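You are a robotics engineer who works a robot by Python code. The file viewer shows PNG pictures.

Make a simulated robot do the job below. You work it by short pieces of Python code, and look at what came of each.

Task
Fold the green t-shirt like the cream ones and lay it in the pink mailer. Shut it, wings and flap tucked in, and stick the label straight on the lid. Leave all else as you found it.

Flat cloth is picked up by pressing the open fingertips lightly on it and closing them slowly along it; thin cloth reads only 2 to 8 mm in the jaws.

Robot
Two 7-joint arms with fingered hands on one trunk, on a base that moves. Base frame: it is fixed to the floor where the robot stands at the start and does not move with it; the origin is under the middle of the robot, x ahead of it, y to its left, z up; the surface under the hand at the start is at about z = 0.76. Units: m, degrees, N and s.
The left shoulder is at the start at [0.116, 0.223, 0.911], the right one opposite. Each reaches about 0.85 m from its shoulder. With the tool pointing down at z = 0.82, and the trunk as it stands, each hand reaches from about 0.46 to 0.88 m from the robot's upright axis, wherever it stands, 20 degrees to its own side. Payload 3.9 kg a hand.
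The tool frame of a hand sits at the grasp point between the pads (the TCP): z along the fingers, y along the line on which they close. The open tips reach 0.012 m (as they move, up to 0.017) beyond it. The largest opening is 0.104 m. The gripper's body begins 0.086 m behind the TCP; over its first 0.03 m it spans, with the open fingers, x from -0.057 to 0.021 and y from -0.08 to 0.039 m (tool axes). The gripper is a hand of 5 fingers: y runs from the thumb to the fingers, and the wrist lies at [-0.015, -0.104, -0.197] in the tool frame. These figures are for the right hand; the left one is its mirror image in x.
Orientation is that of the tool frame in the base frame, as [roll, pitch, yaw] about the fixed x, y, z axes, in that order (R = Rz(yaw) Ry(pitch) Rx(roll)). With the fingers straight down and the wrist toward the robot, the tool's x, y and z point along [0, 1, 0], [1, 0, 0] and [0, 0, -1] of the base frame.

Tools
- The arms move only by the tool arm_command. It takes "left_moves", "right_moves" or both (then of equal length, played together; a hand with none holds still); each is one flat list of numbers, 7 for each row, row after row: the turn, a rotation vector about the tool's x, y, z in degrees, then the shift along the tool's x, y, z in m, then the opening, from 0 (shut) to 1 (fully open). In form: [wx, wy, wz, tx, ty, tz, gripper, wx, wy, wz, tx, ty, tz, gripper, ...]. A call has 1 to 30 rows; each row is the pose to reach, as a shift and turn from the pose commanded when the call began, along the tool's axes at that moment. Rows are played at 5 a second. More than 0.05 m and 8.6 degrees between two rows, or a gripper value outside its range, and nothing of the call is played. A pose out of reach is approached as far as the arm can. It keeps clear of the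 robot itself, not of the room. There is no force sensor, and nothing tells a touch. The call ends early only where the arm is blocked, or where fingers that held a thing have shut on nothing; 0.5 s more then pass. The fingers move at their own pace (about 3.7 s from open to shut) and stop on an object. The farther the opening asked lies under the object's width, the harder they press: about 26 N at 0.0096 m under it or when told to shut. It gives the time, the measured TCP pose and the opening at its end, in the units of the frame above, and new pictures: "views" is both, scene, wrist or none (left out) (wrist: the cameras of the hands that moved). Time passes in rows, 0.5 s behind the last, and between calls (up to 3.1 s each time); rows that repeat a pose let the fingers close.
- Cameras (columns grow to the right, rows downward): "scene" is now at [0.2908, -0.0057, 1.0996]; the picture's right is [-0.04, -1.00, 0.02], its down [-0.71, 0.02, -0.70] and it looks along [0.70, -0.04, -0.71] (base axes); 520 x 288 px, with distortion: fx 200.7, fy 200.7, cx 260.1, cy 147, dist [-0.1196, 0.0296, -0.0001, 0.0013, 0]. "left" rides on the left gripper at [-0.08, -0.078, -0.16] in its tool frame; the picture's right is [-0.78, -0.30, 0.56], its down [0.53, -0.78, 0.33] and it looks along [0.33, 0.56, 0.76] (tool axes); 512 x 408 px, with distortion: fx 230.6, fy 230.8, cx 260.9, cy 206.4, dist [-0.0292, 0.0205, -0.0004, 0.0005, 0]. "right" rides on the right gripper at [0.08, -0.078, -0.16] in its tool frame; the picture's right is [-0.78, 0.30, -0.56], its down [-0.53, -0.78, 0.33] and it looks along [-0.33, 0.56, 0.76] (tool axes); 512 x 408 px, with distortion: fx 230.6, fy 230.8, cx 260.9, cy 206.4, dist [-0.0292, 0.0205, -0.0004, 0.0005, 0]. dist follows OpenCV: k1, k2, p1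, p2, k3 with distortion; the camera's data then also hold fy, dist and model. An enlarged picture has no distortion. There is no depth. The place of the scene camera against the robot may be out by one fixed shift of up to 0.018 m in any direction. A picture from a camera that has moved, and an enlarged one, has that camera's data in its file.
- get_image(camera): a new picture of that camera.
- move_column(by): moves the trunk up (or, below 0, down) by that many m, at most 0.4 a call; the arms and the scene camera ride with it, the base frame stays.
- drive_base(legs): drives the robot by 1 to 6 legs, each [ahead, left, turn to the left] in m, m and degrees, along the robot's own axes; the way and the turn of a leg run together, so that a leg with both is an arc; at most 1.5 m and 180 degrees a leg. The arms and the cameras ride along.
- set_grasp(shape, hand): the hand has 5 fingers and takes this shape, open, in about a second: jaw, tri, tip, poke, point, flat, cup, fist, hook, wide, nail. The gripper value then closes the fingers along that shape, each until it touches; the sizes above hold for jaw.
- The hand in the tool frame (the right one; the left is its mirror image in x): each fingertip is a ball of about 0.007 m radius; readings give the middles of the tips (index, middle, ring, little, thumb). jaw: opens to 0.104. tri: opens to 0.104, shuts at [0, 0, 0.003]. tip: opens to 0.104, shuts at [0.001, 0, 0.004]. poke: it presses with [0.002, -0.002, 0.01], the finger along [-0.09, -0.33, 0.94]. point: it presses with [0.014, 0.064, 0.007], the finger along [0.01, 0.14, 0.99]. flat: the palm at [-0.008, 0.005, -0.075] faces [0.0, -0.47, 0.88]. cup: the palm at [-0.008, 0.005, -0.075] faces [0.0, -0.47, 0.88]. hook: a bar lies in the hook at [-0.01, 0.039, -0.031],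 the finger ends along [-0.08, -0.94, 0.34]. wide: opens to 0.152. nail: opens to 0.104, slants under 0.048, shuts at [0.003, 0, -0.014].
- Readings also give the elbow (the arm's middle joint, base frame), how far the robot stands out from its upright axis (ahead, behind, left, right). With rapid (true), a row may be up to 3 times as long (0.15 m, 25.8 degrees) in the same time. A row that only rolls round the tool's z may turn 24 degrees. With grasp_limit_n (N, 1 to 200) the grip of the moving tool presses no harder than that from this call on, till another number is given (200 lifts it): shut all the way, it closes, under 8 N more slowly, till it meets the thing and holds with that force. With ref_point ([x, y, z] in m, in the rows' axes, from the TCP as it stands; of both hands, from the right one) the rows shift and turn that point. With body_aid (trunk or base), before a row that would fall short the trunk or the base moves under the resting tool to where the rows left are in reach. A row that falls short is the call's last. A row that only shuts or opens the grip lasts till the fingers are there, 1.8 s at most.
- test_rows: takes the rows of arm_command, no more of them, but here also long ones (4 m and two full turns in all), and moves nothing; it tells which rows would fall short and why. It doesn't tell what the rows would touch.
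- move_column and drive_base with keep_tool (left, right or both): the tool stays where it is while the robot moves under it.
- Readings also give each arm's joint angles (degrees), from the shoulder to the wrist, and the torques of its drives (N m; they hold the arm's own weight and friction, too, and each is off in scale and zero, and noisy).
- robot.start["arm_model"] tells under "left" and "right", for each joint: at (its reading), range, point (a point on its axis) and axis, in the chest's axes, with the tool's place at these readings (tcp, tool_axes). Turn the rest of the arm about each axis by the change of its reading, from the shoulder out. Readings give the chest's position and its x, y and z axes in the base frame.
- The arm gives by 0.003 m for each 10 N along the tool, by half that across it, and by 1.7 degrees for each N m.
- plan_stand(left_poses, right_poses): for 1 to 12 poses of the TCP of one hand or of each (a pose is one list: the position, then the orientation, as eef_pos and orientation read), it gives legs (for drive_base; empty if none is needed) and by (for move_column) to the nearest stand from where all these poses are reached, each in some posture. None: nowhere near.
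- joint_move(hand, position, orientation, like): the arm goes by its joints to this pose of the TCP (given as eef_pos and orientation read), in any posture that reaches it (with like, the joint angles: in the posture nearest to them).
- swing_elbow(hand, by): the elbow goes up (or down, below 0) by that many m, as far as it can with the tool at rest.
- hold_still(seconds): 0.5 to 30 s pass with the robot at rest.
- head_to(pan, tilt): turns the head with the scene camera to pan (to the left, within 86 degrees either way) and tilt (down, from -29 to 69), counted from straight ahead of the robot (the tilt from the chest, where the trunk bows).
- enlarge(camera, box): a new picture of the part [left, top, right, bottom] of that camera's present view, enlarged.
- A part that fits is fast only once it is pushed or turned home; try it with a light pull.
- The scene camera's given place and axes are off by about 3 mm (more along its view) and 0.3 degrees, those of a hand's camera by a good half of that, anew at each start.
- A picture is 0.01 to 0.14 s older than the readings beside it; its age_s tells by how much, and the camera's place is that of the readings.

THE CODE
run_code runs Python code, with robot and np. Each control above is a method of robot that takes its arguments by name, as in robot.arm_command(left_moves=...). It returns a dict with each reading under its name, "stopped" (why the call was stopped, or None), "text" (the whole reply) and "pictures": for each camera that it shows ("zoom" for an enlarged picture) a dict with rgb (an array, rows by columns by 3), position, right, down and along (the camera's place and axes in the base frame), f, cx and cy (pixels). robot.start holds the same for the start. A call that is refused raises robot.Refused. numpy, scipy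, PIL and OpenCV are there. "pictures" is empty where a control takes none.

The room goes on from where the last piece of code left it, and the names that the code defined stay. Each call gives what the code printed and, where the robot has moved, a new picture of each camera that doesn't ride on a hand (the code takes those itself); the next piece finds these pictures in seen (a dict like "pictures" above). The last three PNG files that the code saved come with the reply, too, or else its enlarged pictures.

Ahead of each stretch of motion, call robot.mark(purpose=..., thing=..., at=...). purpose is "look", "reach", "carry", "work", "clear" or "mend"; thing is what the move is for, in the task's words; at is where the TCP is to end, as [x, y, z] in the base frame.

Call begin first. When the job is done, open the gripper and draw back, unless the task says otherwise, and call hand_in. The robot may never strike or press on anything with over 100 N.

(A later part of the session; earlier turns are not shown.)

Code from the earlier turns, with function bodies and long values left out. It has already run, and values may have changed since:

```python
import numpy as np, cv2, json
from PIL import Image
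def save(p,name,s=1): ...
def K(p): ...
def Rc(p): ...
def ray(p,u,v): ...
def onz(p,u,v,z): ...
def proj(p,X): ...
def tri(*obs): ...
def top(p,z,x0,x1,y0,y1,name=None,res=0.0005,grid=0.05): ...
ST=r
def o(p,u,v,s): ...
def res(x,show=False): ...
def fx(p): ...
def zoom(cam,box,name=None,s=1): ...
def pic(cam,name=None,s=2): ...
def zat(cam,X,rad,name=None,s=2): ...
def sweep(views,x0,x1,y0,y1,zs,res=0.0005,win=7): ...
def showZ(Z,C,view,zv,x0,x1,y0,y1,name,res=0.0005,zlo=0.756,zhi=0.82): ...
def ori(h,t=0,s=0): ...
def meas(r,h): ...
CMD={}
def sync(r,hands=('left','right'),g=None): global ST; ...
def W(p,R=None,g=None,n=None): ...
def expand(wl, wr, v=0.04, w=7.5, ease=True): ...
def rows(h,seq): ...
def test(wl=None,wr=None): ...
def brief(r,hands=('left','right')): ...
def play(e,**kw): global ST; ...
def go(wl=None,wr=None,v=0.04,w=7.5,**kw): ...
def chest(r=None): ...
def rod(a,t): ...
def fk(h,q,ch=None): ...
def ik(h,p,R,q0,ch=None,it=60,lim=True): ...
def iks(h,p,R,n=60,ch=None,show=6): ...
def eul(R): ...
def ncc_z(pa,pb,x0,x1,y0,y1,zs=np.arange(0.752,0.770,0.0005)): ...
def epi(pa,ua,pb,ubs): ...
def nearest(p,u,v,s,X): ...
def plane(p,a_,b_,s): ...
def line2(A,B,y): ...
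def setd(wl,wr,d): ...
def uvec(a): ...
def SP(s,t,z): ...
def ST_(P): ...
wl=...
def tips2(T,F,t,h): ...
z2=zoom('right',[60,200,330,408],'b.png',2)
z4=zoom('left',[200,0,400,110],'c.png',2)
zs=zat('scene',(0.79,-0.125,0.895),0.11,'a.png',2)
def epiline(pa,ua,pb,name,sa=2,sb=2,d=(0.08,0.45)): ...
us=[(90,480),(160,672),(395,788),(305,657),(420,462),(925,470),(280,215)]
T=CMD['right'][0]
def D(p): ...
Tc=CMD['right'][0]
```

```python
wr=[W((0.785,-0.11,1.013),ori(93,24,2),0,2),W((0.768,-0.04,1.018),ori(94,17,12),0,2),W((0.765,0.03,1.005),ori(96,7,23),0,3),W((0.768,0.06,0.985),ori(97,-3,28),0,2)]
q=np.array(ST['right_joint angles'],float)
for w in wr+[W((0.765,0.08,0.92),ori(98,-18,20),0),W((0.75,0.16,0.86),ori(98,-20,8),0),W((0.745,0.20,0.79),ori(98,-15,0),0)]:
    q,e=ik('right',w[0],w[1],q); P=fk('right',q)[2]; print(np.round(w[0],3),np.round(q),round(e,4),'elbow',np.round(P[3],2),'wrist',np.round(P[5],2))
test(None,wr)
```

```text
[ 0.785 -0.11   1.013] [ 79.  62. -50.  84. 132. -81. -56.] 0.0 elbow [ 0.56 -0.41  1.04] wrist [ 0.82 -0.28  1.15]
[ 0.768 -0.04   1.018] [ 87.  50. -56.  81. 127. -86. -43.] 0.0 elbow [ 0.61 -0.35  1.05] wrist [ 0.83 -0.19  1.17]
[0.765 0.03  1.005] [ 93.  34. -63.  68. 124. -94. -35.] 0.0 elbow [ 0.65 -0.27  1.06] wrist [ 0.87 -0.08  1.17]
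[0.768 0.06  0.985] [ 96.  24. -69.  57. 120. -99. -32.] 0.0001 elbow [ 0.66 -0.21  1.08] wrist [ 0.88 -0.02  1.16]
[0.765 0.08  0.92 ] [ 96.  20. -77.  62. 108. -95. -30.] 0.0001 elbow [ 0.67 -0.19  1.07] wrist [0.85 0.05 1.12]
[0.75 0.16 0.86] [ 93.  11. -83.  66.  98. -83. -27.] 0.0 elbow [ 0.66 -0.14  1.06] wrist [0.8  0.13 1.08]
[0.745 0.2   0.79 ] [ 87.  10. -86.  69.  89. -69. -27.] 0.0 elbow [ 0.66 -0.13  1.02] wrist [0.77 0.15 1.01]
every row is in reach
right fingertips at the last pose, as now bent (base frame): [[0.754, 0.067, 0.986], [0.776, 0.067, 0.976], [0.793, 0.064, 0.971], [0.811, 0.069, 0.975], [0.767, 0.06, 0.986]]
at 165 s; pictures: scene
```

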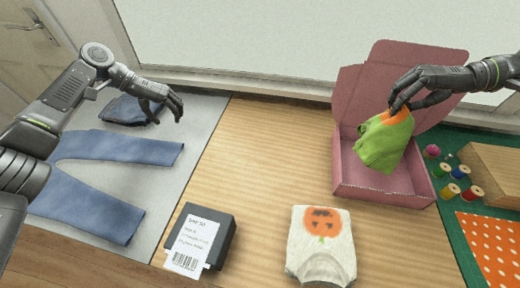

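```python
robot.mark(purpose='mend',thing='green t-shirt: sleeve fell out',at=[0.745,0.20,0.79])
r=go(None,wr)
z2=zoom('right',[60,200,330,408],'a.png',2); zs=zat('scene',(0.73,0.06,0.90),0.12,'b.png',2); z4=zat('left',(0.73,0.06,0.89),0.12,'c.png',2)
```

```text
right pos [0.7692 0.0591 0.9846] err mm [ 1.2 -0.9 -0.4] ang err 0.3 w 0.0032 q [95.7, 24.9, -68.6, 58.1, 120.4, -99.1, -32.2] elbow [0.663, -0.216, 1.078] tq [19.7, 0.96, 5.95, 1.35, 0.82, 0.35, 0.12]
t 168.5 stopped None chest [0.2484, 0.0372, 1.0843]
at 170 s; pictures: scene, a.png, b.png, c.png
```

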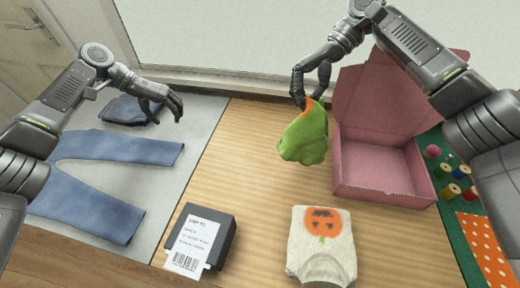

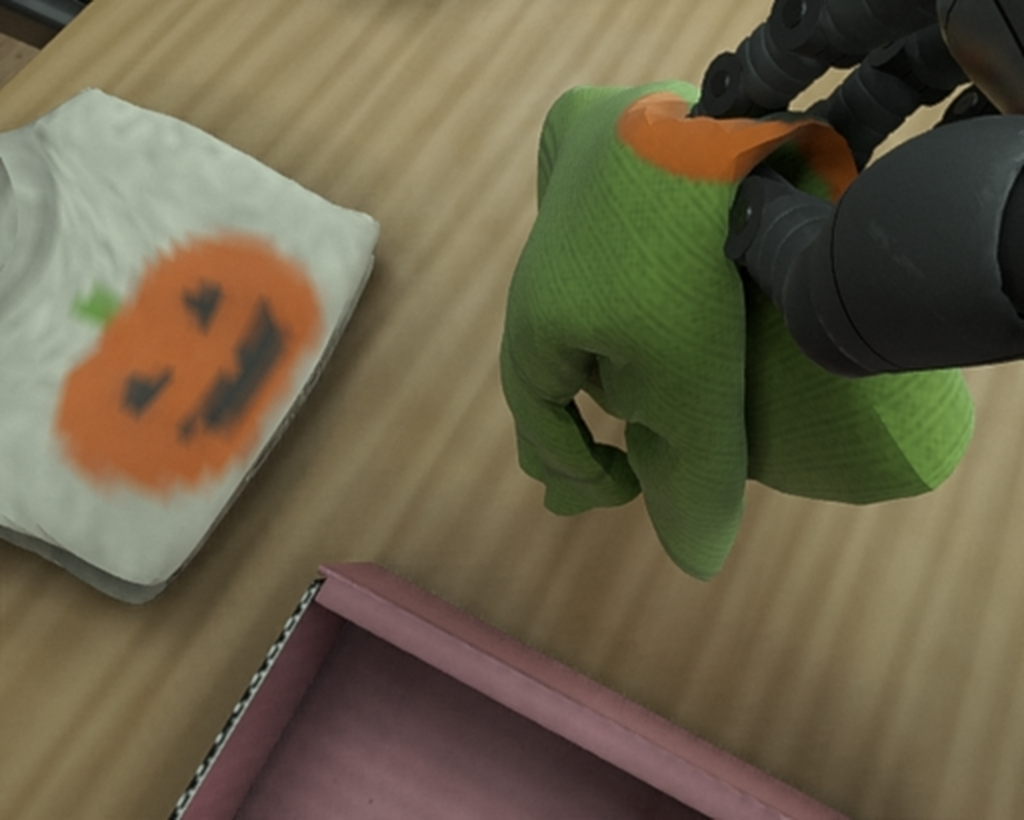

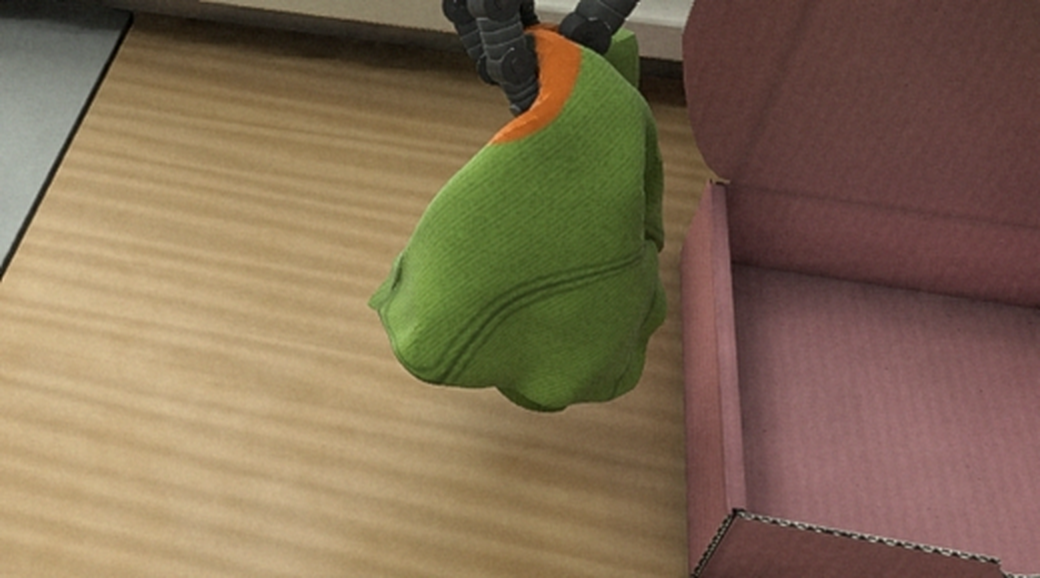

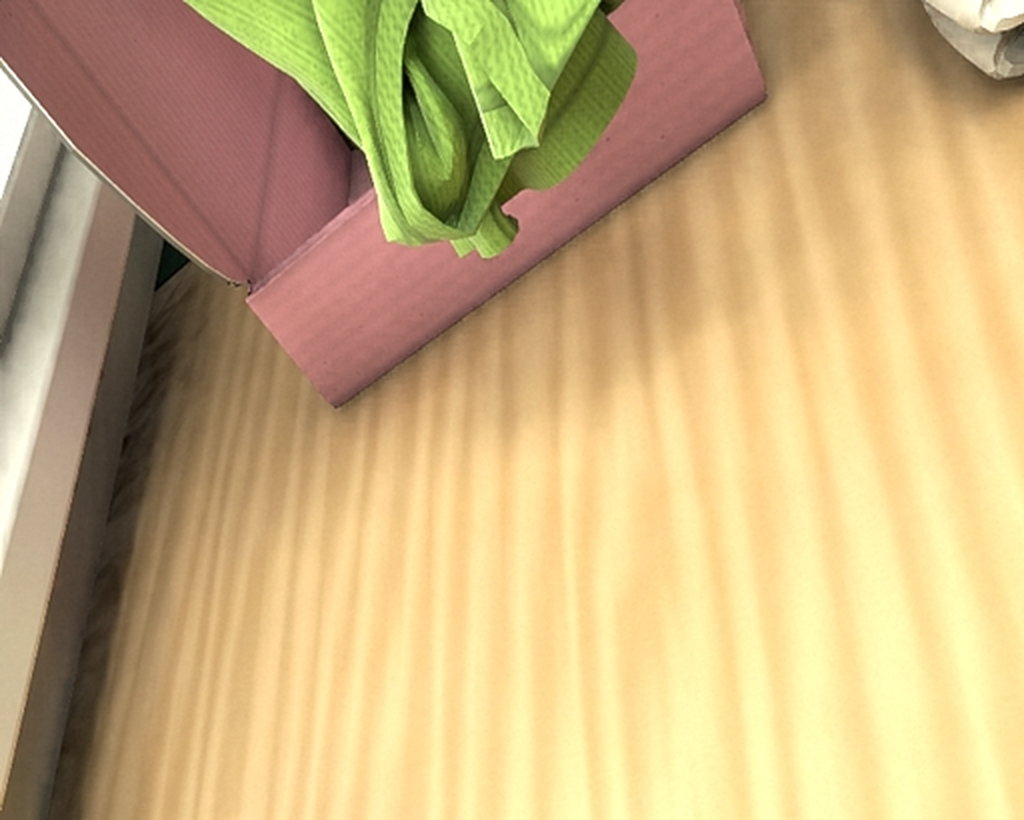

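```python
print(CMD['right'][0],CMD['left'][0])
print('near neck',tri(o(zs,369,304,2),o(z4,497,157,2)))
print('low',tri(o(zs,552,411,2),o(z4,487,256,2)))
print('sleeve corner',tri(o(zs,632,388,2),o(z2,553,514,2)),tri(o(zs,632,388,2),o(z4,636,65,2)))
epiline(z4,[(390,240),(450,232),(487,256),(545,188),(636,65),(497,157)],zs,'a.png',d=(0.40,0.60))
s0=pic('scene','b.png',2)
Ll=pic('left','c.png',2)
```

```text
[0.768 0.06  0.985] [0.7569 0.4546 0.875 ]
near neck (array([0.7421, 0.12  , 0.87  ]), [0.0057, 0.0057])
low (array([0.7758, 0.0194, 0.7952]), [0.0211, 0.0211])
sleeve corner (array([ 0.7476, -0.012 ,  0.8285]), [0.0008, 0.0008]) (array([ 0.7306, -0.0074,  0.8293]), [0.013, 0.013])
at 171 s; pictures: a.png, b.png, c.png
```

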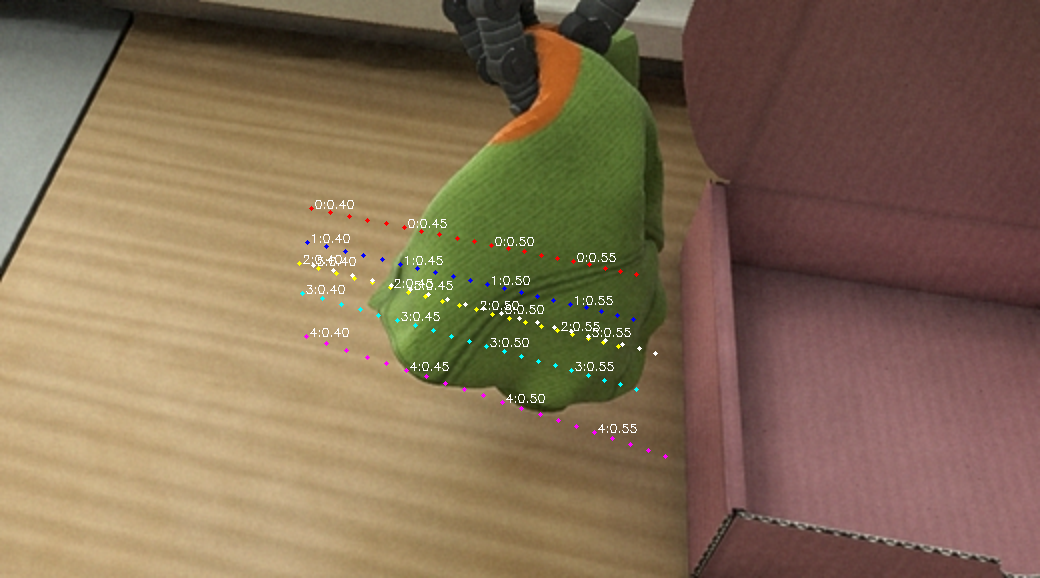

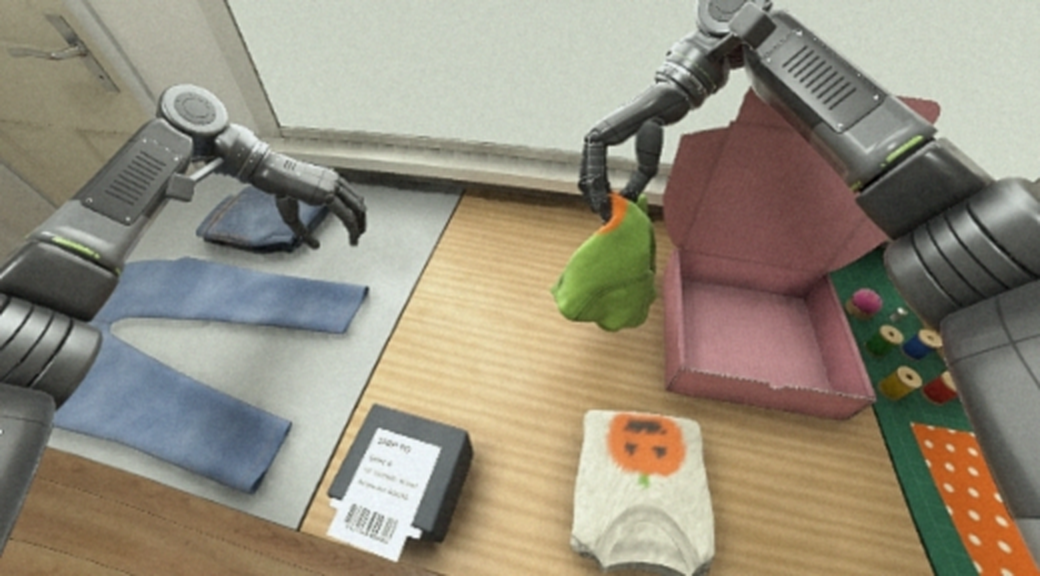

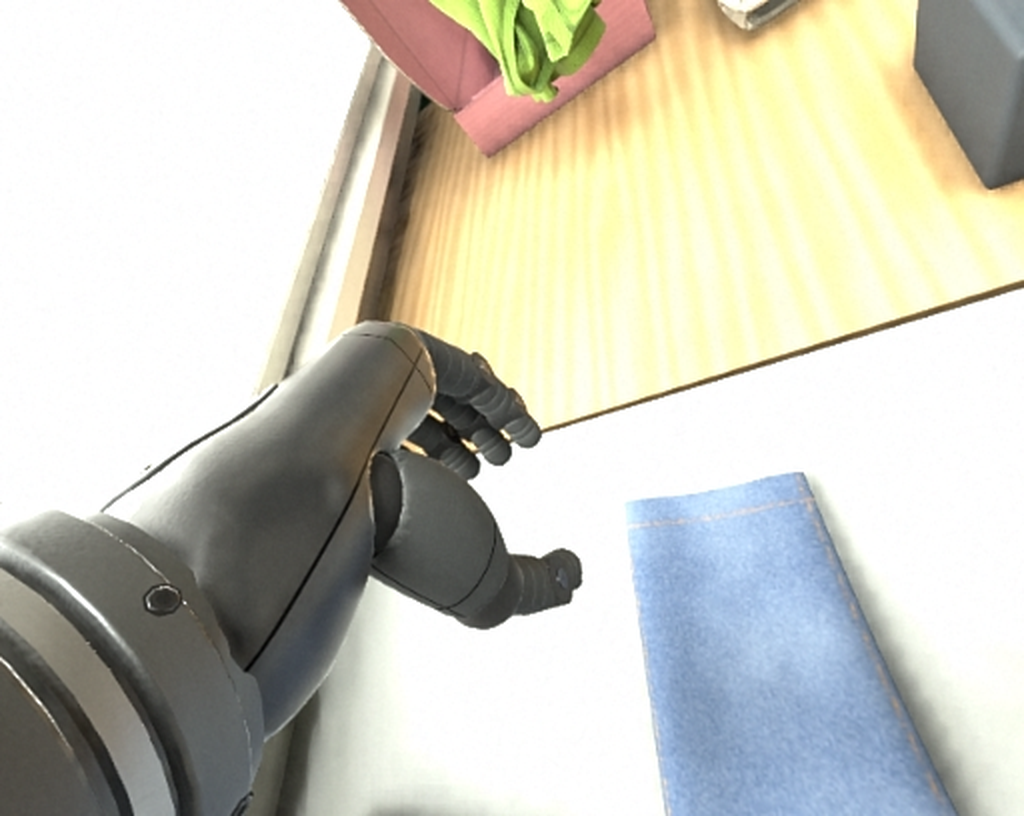

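```python
wr=[W((0.745,0.17,0.98),ori(99,10,20),0,3),W((0.715,0.30,0.965),ori(101,24,12),0,3),W((0.70,0.37,0.945),ori(102,30,10),0,2),W((0.70,0.38,0.925),ori(102,31,10),0,1),W((0.708,0.345,0.905),ori(102,31,8),0,2),W((0.72,0.30,0.88),ori(101,30,6),0,2),W((0.733,0.255,0.85),ori(100,28,3),0,2)]
wl=[W((0.735,0.52,0.905),ori(-68,6),0.45,3),W((0.705,0.57,0.93),ori(-66,8),0.45,3)]+[W()]*5
test(wl,wr)
q=np.array(ST['right_joint angles'],float)
for w in wr:
    q,e=ik('right',w[0],w[1],q); P=fk('right',q)[2]; print(np.round(w[0],3),np.round(q),round(e,4),'elbow',np.round(P[3],2),'wrist',np.round(P[5],2))
```

```text
Traceback (most recent call last):
  File "code102", line 2, in <module>
    wl=[W((0.735,0.52,0.905),ori(-68,6),0.45,3),W((0.705,0.57,0.93),ori(-66,8),0.45,3)]+[W()]*5
                                                                                         ~^^
TypeError: W() missing 1 required positional argument: 'p'
at 171 s; pictures: none, as the robot has not moved
```

```python
wl=[W((0.735,0.52,0.905),ori(-68,6),0.45,3),W((0.705,0.57,0.93),ori(-66,8),0.45,3)]+[W(None)]*5
test(wl,wr)
q=np.array(ST['right_joint angles'],float)
for w in wr:
    q,e=ik('right',w[0],w[1],q); P=fk('right',q)[2]; print(np.round(w[0],3),np.round(q),round(e,4),'elbow',np.round(P[3],2),'wrist',np.round(P[5],2))
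```

```text
every row is in reach
left fingertips at the last pose, as now bent (base frame): [[0.71, 0.539, 0.929], [0.726, 0.545, 0.929], [0.742, 0.552, 0.933], [0.754, 0.559, 0.946], [0.691, 0.597, 0.922]]
right fingertips at the last pose, as now bent (base frame): [[0.718, 0.262, 0.852], [0.743, 0.264, 0.85], [0.76, 0.262, 0.85], [0.776, 0.262, 0.861], [0.731, 0.254, 0.851]]
[0.745 0.17  0.98 ] [ 92.  18. -66.  63. 119. -83. -35.] 0.0 elbow [ 0.67 -0.18  1.05] wrist [0.85 0.05 1.14]
[0.715 0.3   0.965] [ 86.   7. -64.  63. 115. -64. -41.] 0.0 elbow [ 0.66 -0.11  1.02] wrist [0.8  0.14 1.1 ]
[0.7   0.37  0.945] [ 83.  -3. -63.  53. 114. -58. -49.] 0.0 elbow [ 0.64 -0.06  1.  ] wrist [0.79 0.2  1.06]
[0.7   0.38  0.925] [ 81.  -5. -62.  50. 115. -57. -53.] 0.0 elbow [ 0.63 -0.05  0.99] wrist [0.79 0.21 1.04]
[0.708 0.345 0.905] [ 77.   2. -63.  59. 113. -55. -52.] 0.0001 elbow [ 0.64 -0.09  0.97] wrist [0.79 0.17 1.02]
[0.72 0.3  0.88] [ 74.  10. -64.  68. 112. -53. -52.] 0.0001 elbow [ 0.64 -0.14  0.96] wrist [0.79 0.12 1.  ]
[0.733 0.255 0.85 ] [ 71.  18. -64.  74. 109. -51. -52.] 0.0 elbow [ 0.64 -0.18  0.94] wrist [0.79 0.08 0.97]
at 171 s; pictures: scene
```

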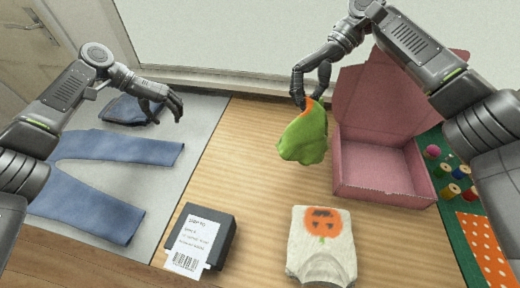

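```python
r=go(wl[:5],wr[:5])
z2=zoom('right',[60,200,330,408],'a.png',2); zs=zat('scene',(0.70,0.35,0.83),0.12,'b.png',2); z4=zat('left',(0.70,0.36,0.82),0.12,'c.png',2)
```

```text
left pos [0.7038 0.5687 0.9286] err mm [-1.2 -1.3 -1.4] ang err 0.3 w 0.0458 q [89.1, 45.8, -54.3, 36.4, 108.2, -101.7, -84.3] elbow [0.409, 0.536, 1.057] tq [15.06, 1.54, 4.95, 3.37, 0.76, 0.12, 0.1]
right pos [0.7084 0.344  0.9052] err mm [ 0.4 -1.   0.2] ang err 0.4 w 0.0021 q [80.8, 4.2, -70.8, 59.8, 122.2, -51.3, -54.6] elbow [0.6459, -0.101, 0.993] tq [19.74, -1.27, 6.51, 2.32, 0.78, 0.62, 0.11]
t 175.1 stopped None chest [0.2476, 0.0386, 1.0849]
at 176 s; pictures: scene, a.png, b.png, c.png
```

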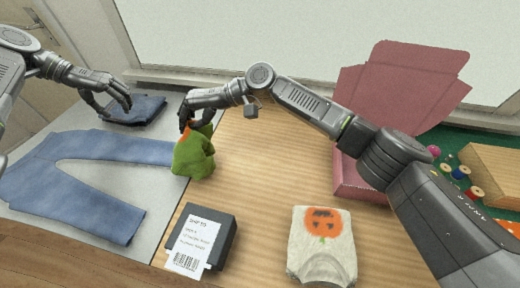

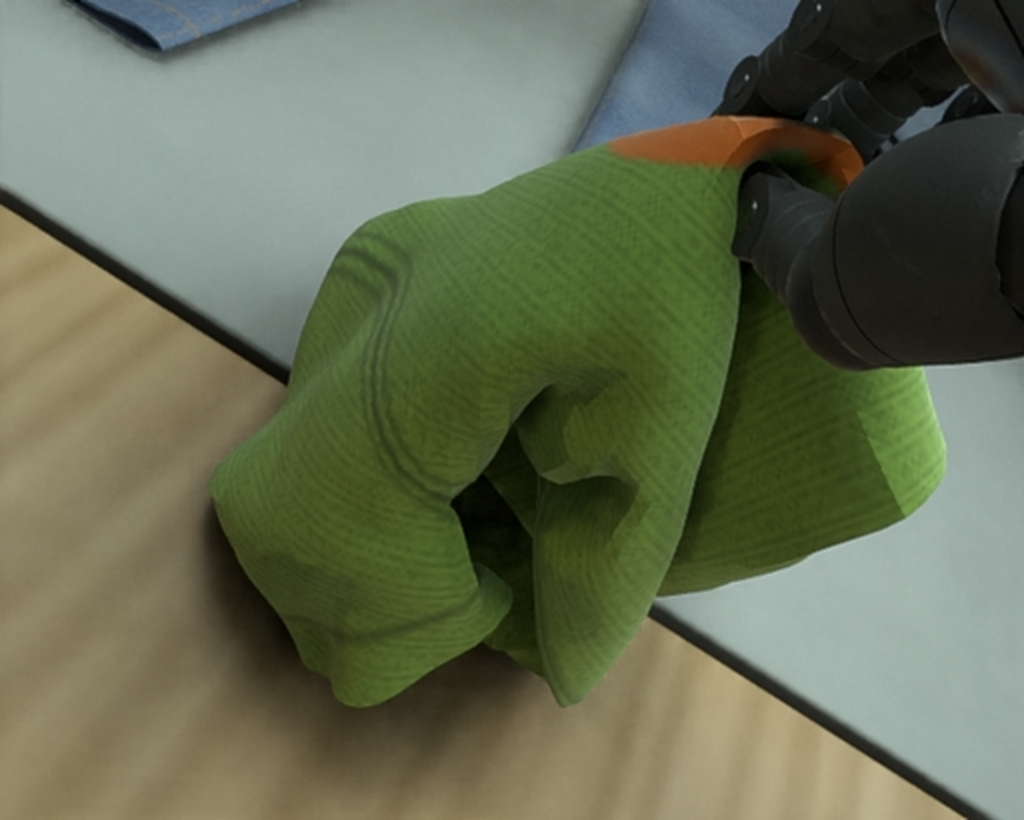

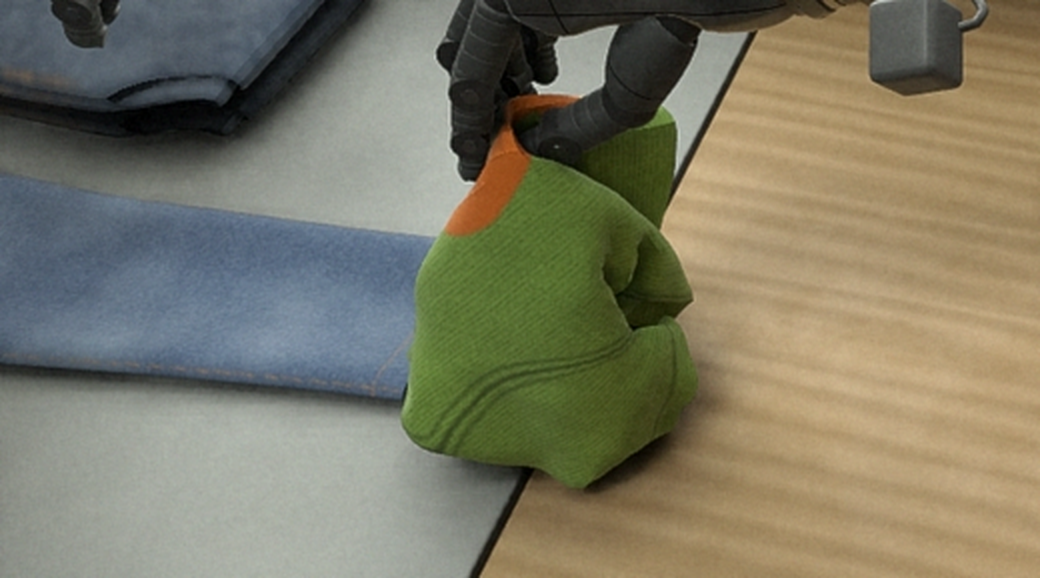

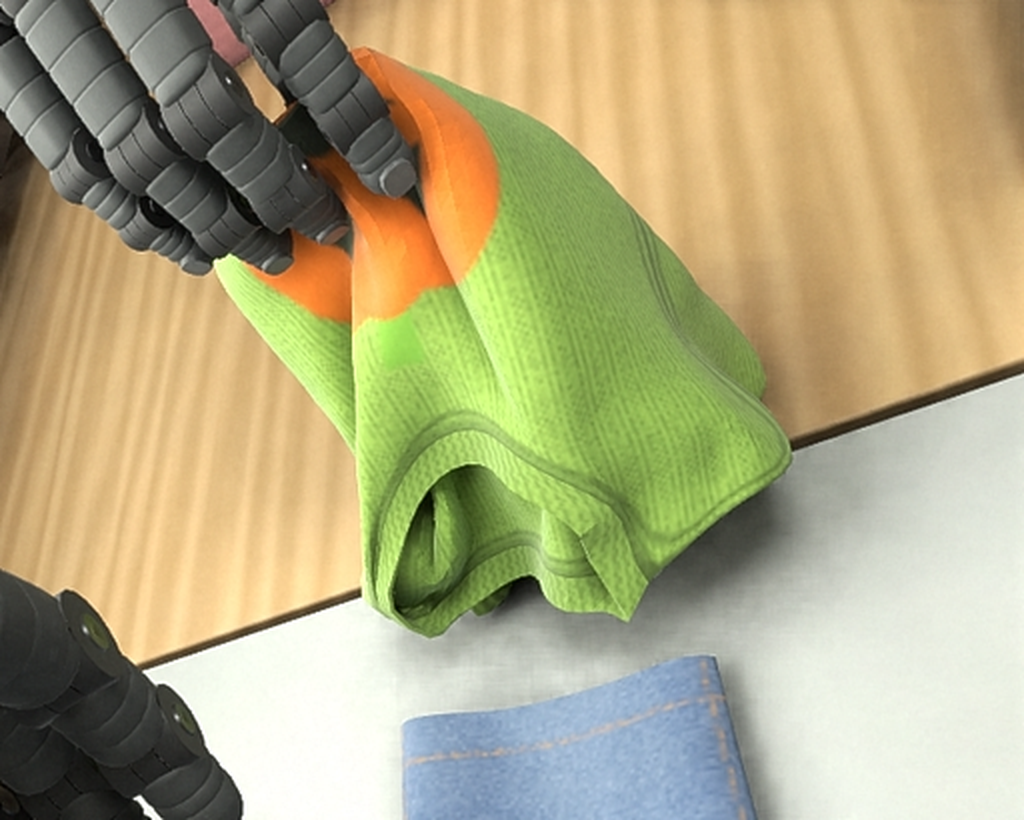

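```python
print(CMD['right'][0])
for nm,a,b in (('hem near corner',o(z2,570,706,2),o(zs,692,299,2)),('sleeve c1',o(z2,210,490,2),o(zs,584,488,2)),('sleeve c2',o(z2,355,707,2),o(zs,697,385,2)),('underarm',o(z2,450,502,2),o(zs,632,330,2)),('fold far',o(z2,945,470,2),o(zs,675,115,2)),('shoulder',o(z4,790,462,2),o(zs,405,425,2))):
    print(nm,tri(a,b))
```

```text
[0.708 0.345 0.905]
hem near corner (array([0.745 , 0.3085, 0.7805]), [0.0001, 0.0001])
sleeve c1 (array([0.6412, 0.3186, 0.762 ]), [0.0038, 0.0038])
sleeve c2 (array([0.7008, 0.2886, 0.774 ]), [0.0007, 0.0007])
underarm (array([0.6922, 0.3076, 0.8212]), [0.0007, 0.0007])
fold far (array([0.7539, 0.298 , 0.9065]), [0.0065, 0.0065])
shoulder (array([0.6326, 0.3938, 0.8007]), [0.001, 0.001])
at 176 s; pictures: none, as the robot has not moved
```

```python
wr=[W((0.716,0.338,0.882),ori(102,31,6),0,2),W((0.745,0.305,0.868),ori(102,31,4),0,2),W((0.772,0.255,0.855),ori(101,31,2),0,3)]
r=go(None,wr)
z2=zoom('right',[60,200,330,408],'a.png',2); zs=zat('scene',(0.73,0.30,0.80),0.12,'b.png',2); z4=zat('left',(0.73,0.31,0.80),0.12,'c.png',2)
```

```text
right pos [0.7727 0.254  0.8547] err mm [ 0.7 -1.  -0.3] ang err 0.5 w 0.0 q [74.8, 16.0, -67.7, 62.8, 122.8, -52.8, -65.8] elbow [0.644, -0.17, 0.964] tq [19.53, -0.55, 5.98, 2.92, 0.82, 0.48, 0.13]
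t 181.4 stopped None chest [0.248, 0.0383, 1.0843]
at 183 s; pictures: scene, a.png, b.png, c.png
```

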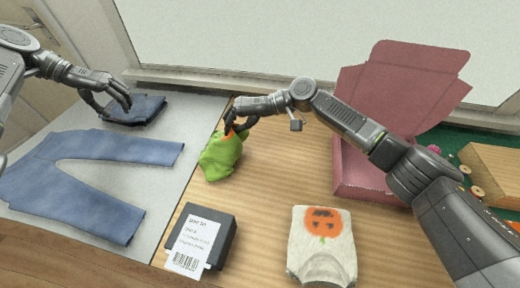

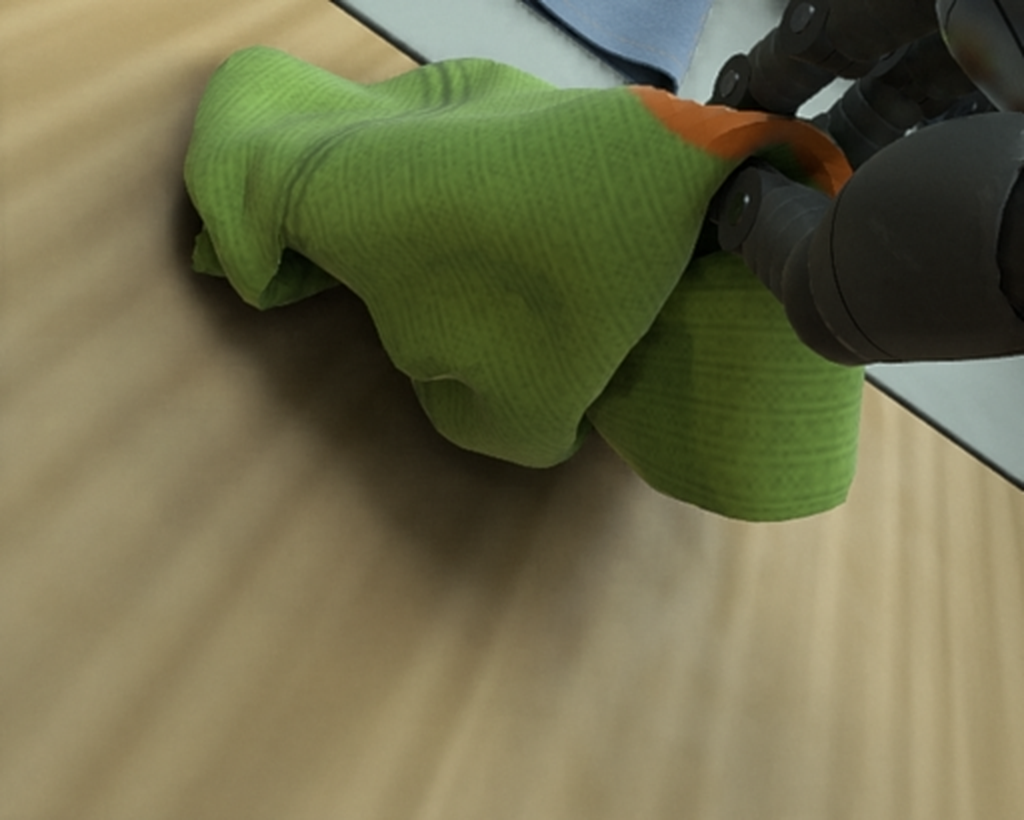

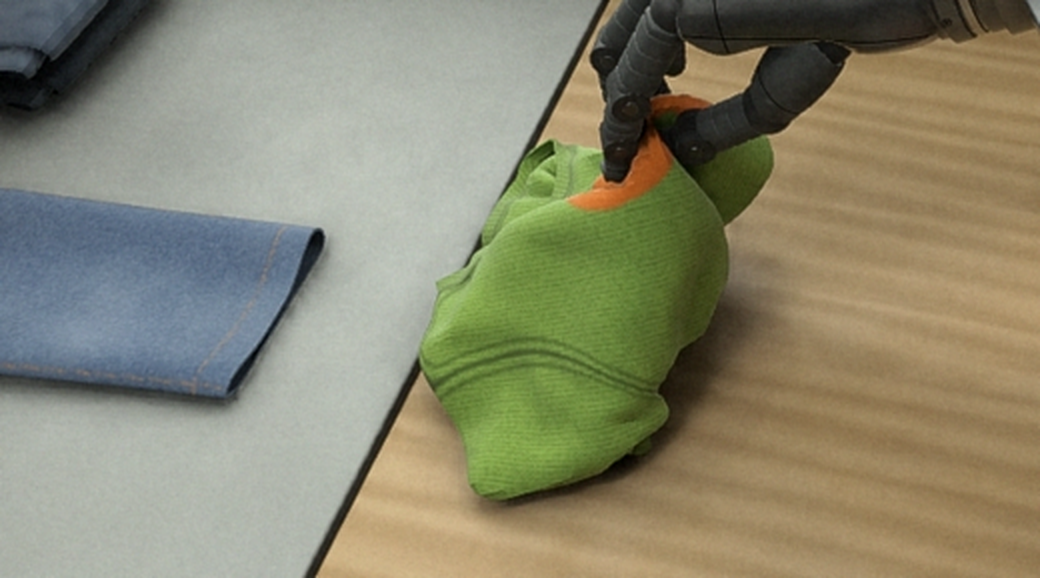

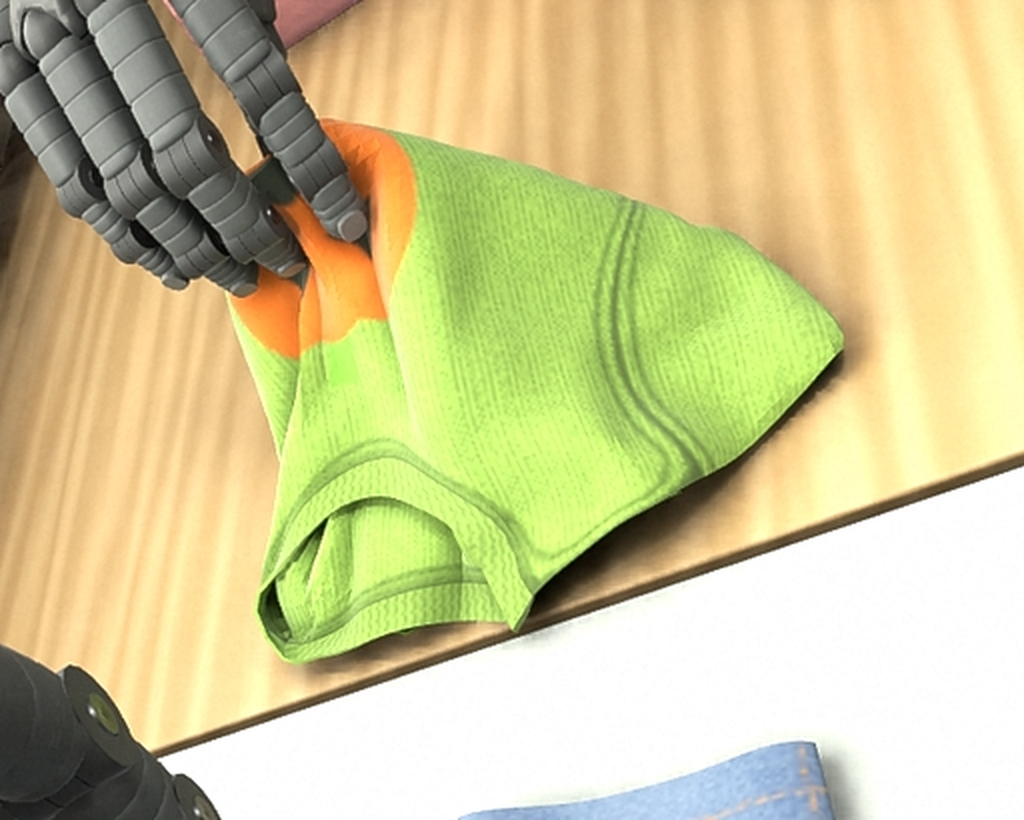

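```python
wr=[W((0.778,0.222,0.83),ori(101,29,0),0,2),W((0.779,0.203,0.803),ori(101,27,0),0,2),W((0.779,0.197,0.784),ori(101,25,0),0,1),
    W((0.780,0.192,0.785),ori(101,20,0),0.25,3),W((0.782,0.178,0.79),ori(101,14,0),0.45,3),W((0.782,0.172,0.825),ori(100,10,0),0.45,2),W((0.75,0.17,0.89),ori(98,6,0),0.42,3)]
r=go(None,wr)
z2=pic('right','a.png',2); zs=zat('scene',(0.73,0.27,0.78),0.13,'b.png',2); z4=zat('left',(0.73,0.28,0.78),0.13,'c.png',2)
```

```text
right pos [0.751  0.1688 0.8899] err mm [ 1.  -1.2 -0.1] ang err 0.2 w 0.0444 q [91.3, 27.8, -81.1, 84.7, 105.9, -57.6, -33.5] elbow [0.659, -0.231, 1.051] tq [18.41, 0.19, 7.87, 0.31, 0.44, 0.78, 0.08]
t 189.7 stopped None chest [0.2481, 0.0377, 1.0843]
at 190 s; pictures: scene, a.png, b.png, c.png
```

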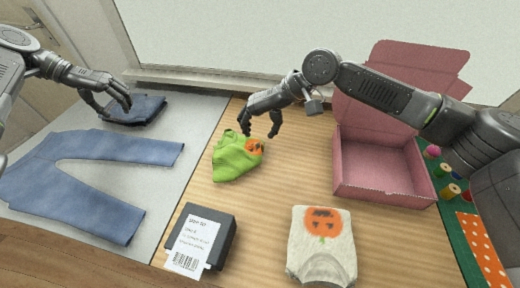

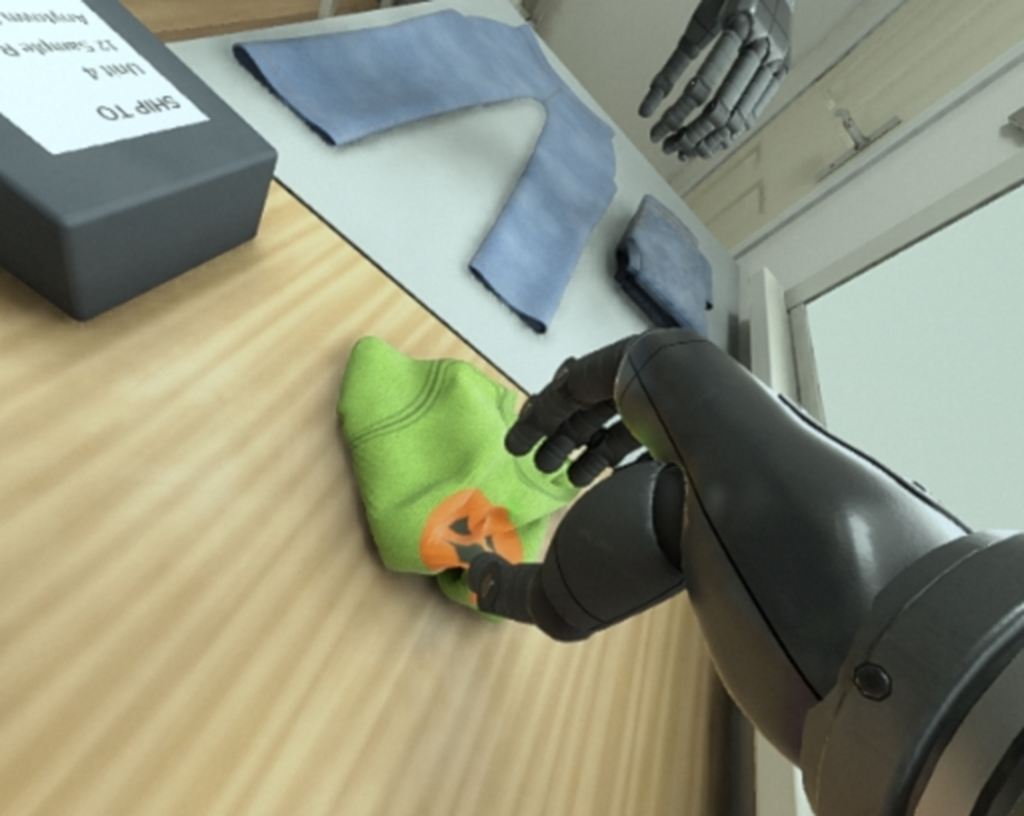

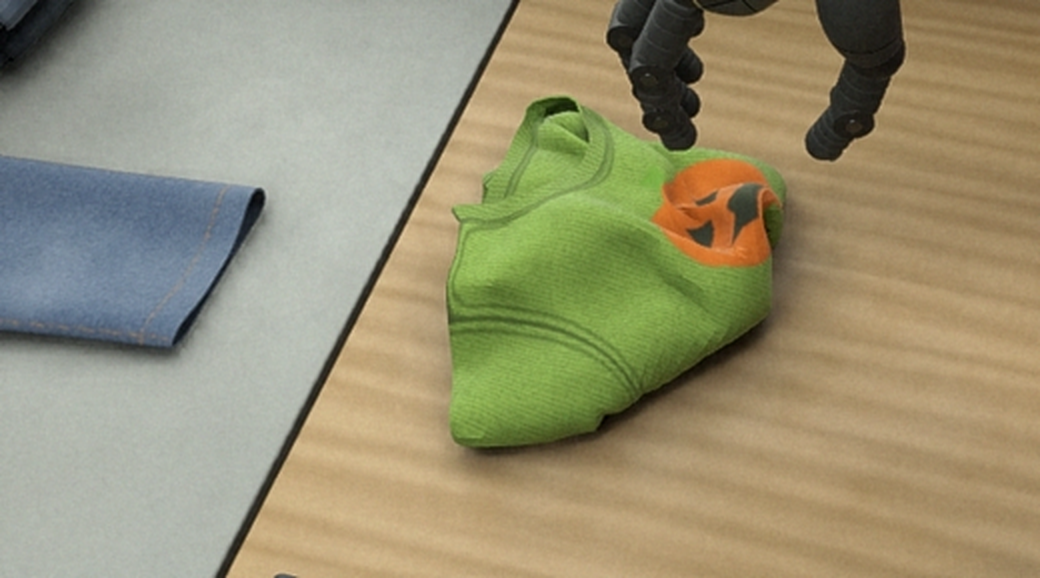

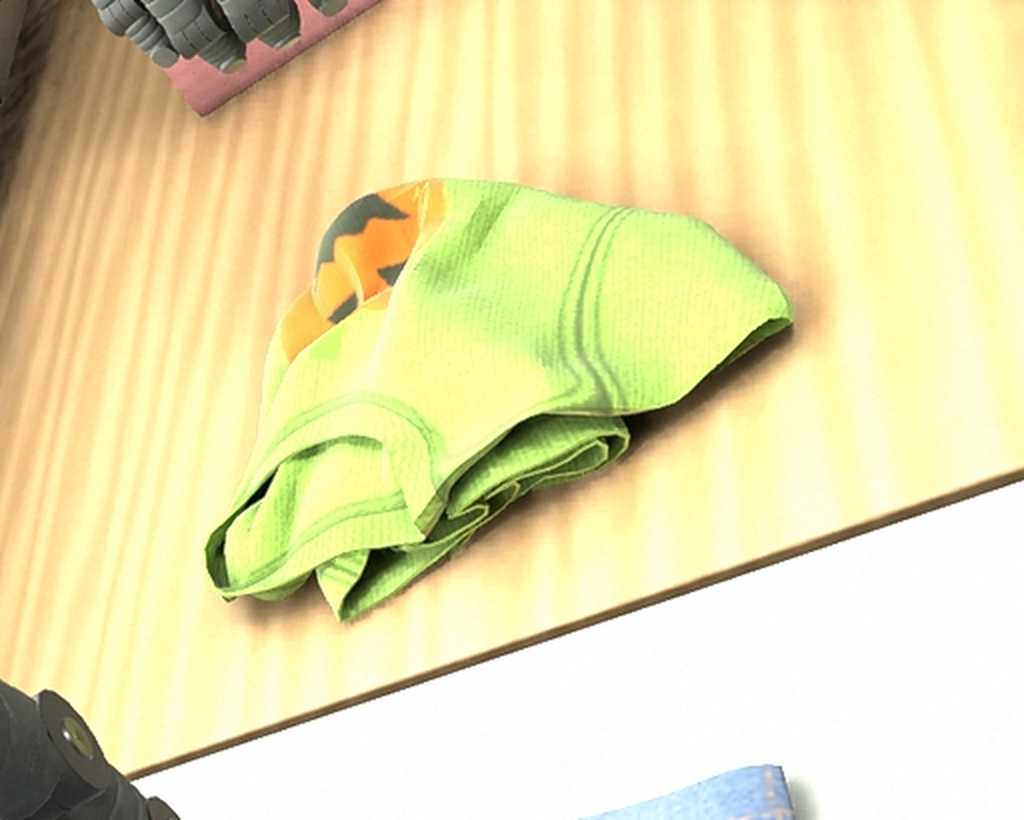

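```python
zl=zat('left',(0.75,0.32,0.775),0.07,'a.png',2)
zr=zat('right',(0.72,0.27,0.775),0.11,'b.png',2)
for nm,a,b in (('near neck',o(zs,453,209,2),o(z4,421,538,2)),('far neck',o(zs,530,105,2),o(z4,222,595,2)),('seam top',o(zs,449,325,2),o(z4,610,413,2)),('sleeve tip',o(zs,455,440,2),o(z4,793,315,2)),('underarm',o(zs,642,396,2),o(z4,620,208,2)),('hem far',o(zs,484,185,2),o(z4,343,620,2))):
    print(nm,tri(a,b))
print('hem near',onz(*o(z4,628,445,2),0.766),'hem far',onz(*o(z4,343,620,2),0.763))
top(zs,0.778,0.58,0.88,0.12,0.42,'c.png',res=0.0004)
```

```text
near neck (array([0.76  , 0.3225, 0.7841]), [0.0013, 0.0013])
far neck (array([0.8397, 0.3123, 0.7819]), [0.0008, 0.0008])
seam top (array([0.6976, 0.2986, 0.7814]), [0.0001, 0.0001])
sleeve tip (array([0.6467, 0.2767, 0.7712]), [0.0005, 0.0005])
underarm (array([0.6899, 0.2029, 0.7758]), [0.0036, 0.0036])
hem far (array([0.799 , 0.325 , 0.7619]), [0.001, 0.001])
hem near [0.6979 0.2979 0.766 ] hem far [0.7994 0.3255 0.763 ]
at 190 s; pictures: a.png, b.png, c.png
```

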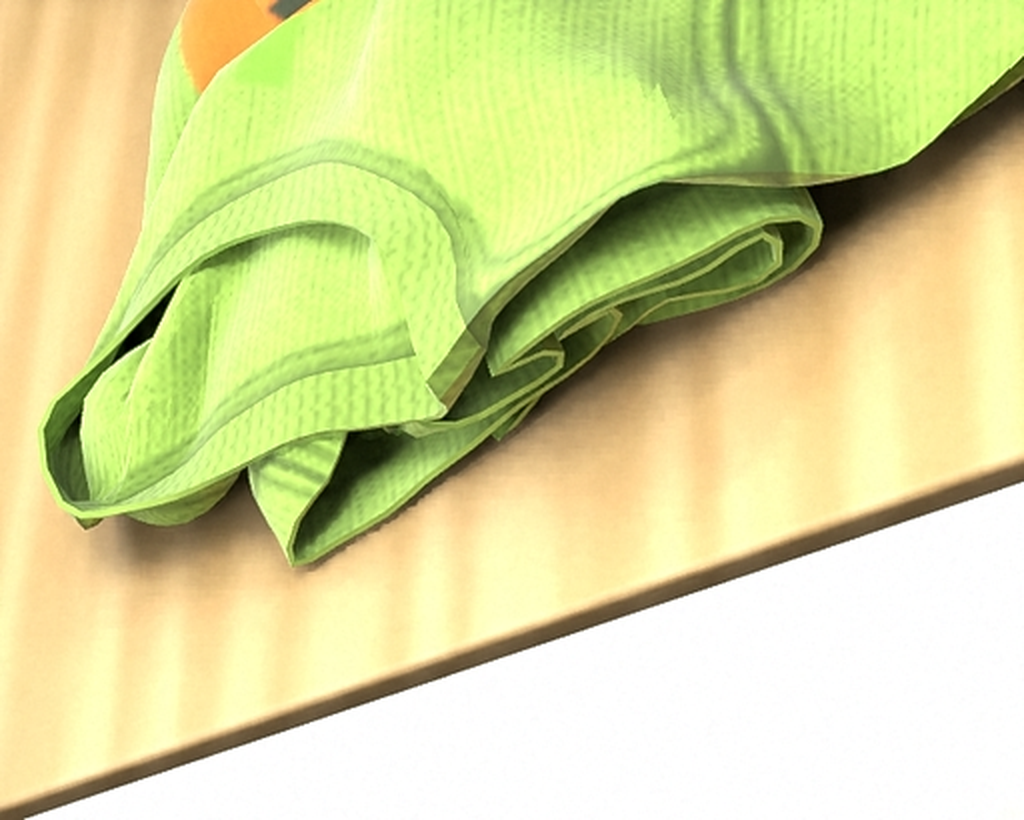

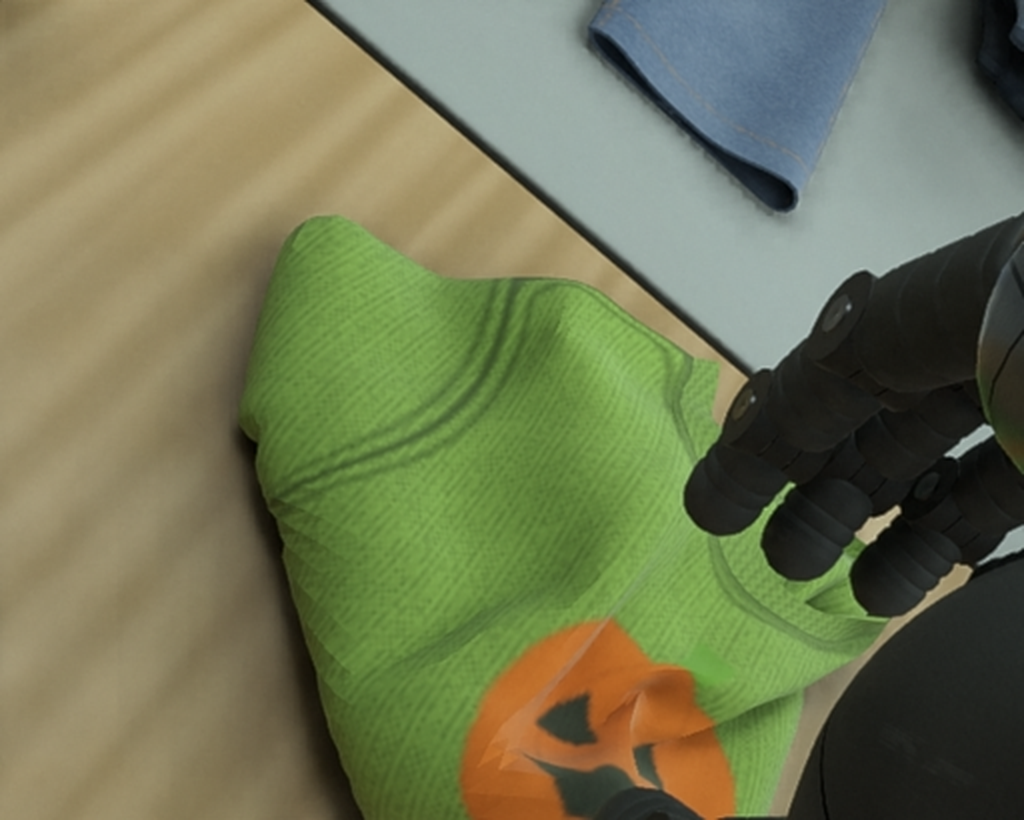

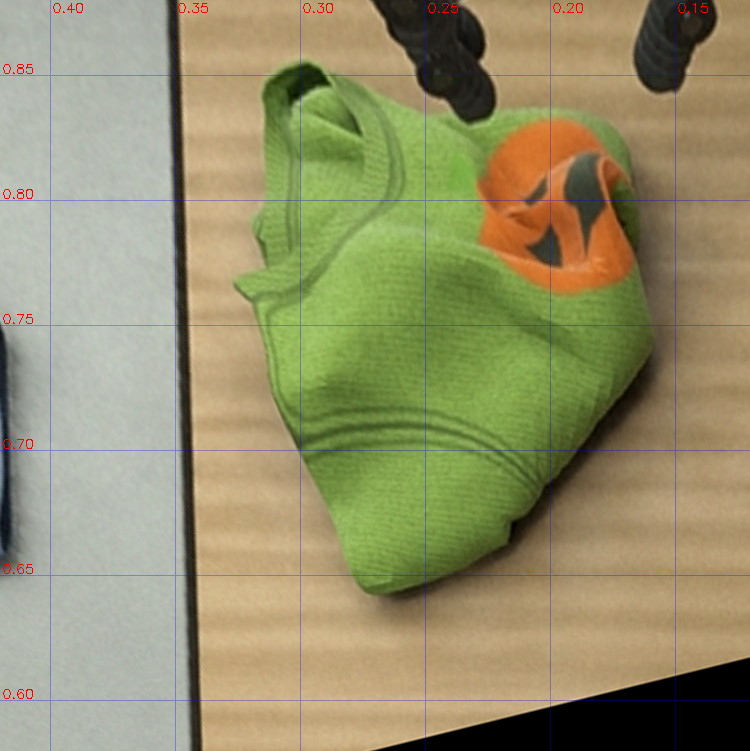

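```python
RL=ori(-84,8,12); RR=ori(107,-2,0)
pl=np.array([0.832,0.297,0.775]); pr=np.array([0.667,0.270,0.7725])
wl=[W((0.79,0.42,0.87),ori(-78,8,8),0.44),W(pl+[0,0.004,0.03],RL,0.42),W(pl,RL,0.42),W((0.835,0.25,0.865),ori(-84,4,14),0),W((0.838,0.165,0.895),ori(-82,0,15),0),W((0.842,0.043,0.785),ori(-80,-5,15),0)]
wr=[W((0.69,0.24,0.85),ori(104,2),0.4),W(pr+[0,0,0.03],RR,0.38),W(pr,RR,0.38),W((0.668,0.235,0.855),ori(104,4),0),W((0.67,0.16,0.885),ori(100,10),0),W((0.672,0.045,0.785),ori(98,15),0)]
test(wl,wr)
for h,ws in (('left',wl),('right',wr)):
    q=np.array(ST[h+'_joint angles'],float)
    for w in ws:
        q,e=ik(h,w[0],w[1],q); print(h,np.round(w[0],3),np.round(q),round(e,4),np.round(fk(h,q)[2][3],2))
```

```text
every row is in reach
left fingertips at the last pose, as now bent (base frame): [[0.84, 0.012, 0.775], [0.857, 0.014, 0.78], [0.872, 0.016, 0.788], [0.883, 0.015, 0.803], [0.835, 0.073, 0.783]]
right fingertips at the last pose, as now bent (base frame): [[0.663, 0.071, 0.788], [0.68, 0.074, 0.788], [0.697, 0.077, 0.792], [0.712, 0.078, 0.804], [0.677, 0.016, 0.774]]
left [0.79 0.42 0.87] [ 81.  34. -55.  48. 107. -86. -84.] 0.0 [0.45 0.49 1.01]
left [0.832 0.301 0.805] [ 76.  22. -58.  48. 103. -75. -87.] 0.0 [0.49 0.44 0.98]
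left [0.832 0.297 0.775] [ 74.  21. -58.  45. 103. -73. -90.] 0.0 [0.49 0.43 0.97]
left [0.835 0.25  0.865] [ 82.  21. -61.  59.  98. -73. -73.] 0.0 [0.5  0.44 1.  ]
left [0.838 0.165 0.895] [ 86.  14. -66.  64.  91. -70. -57.] 0.0 [0.52 0.4  1.02]
left [0.842 0.043 0.785] [ 81.  -4. -76.  51.  81. -58. -50.] 0.0001 [0.54 0.3  0.99]
right [0.69 0.24 0.85] [ 90.  16. -86.  83. 101. -55. -29.] 0.0 [ 0.66 -0.16  1.04]
right [0.667 0.27  0.802] [ 88.   8. -90.  77.  98. -55. -29.] 0.0001 [ 0.66 -0.12  1.03]
right [0.667 0.27  0.772] [ 85.   7. -92.  76.  96. -52. -31.] 0.0 [ 0.65 -0.11  1.01]
right [0.668 0.235 0.855] [ 90.  18. -87.  89.  99. -53. -25.] 0.0 [ 0.66 -0.18  1.04]
right [0.67  0.16  0.885] [ 90.  35. -83. 104. 101. -49. -24.] 0.0 [ 0.65 -0.27  1.04]
right [0.672 0.045 0.785] [ 72.  55. -82. 109. 109. -40. -49.] 0.0001 [ 0.58 -0.37  1.  ]
at 190 s; pictures: scene
```

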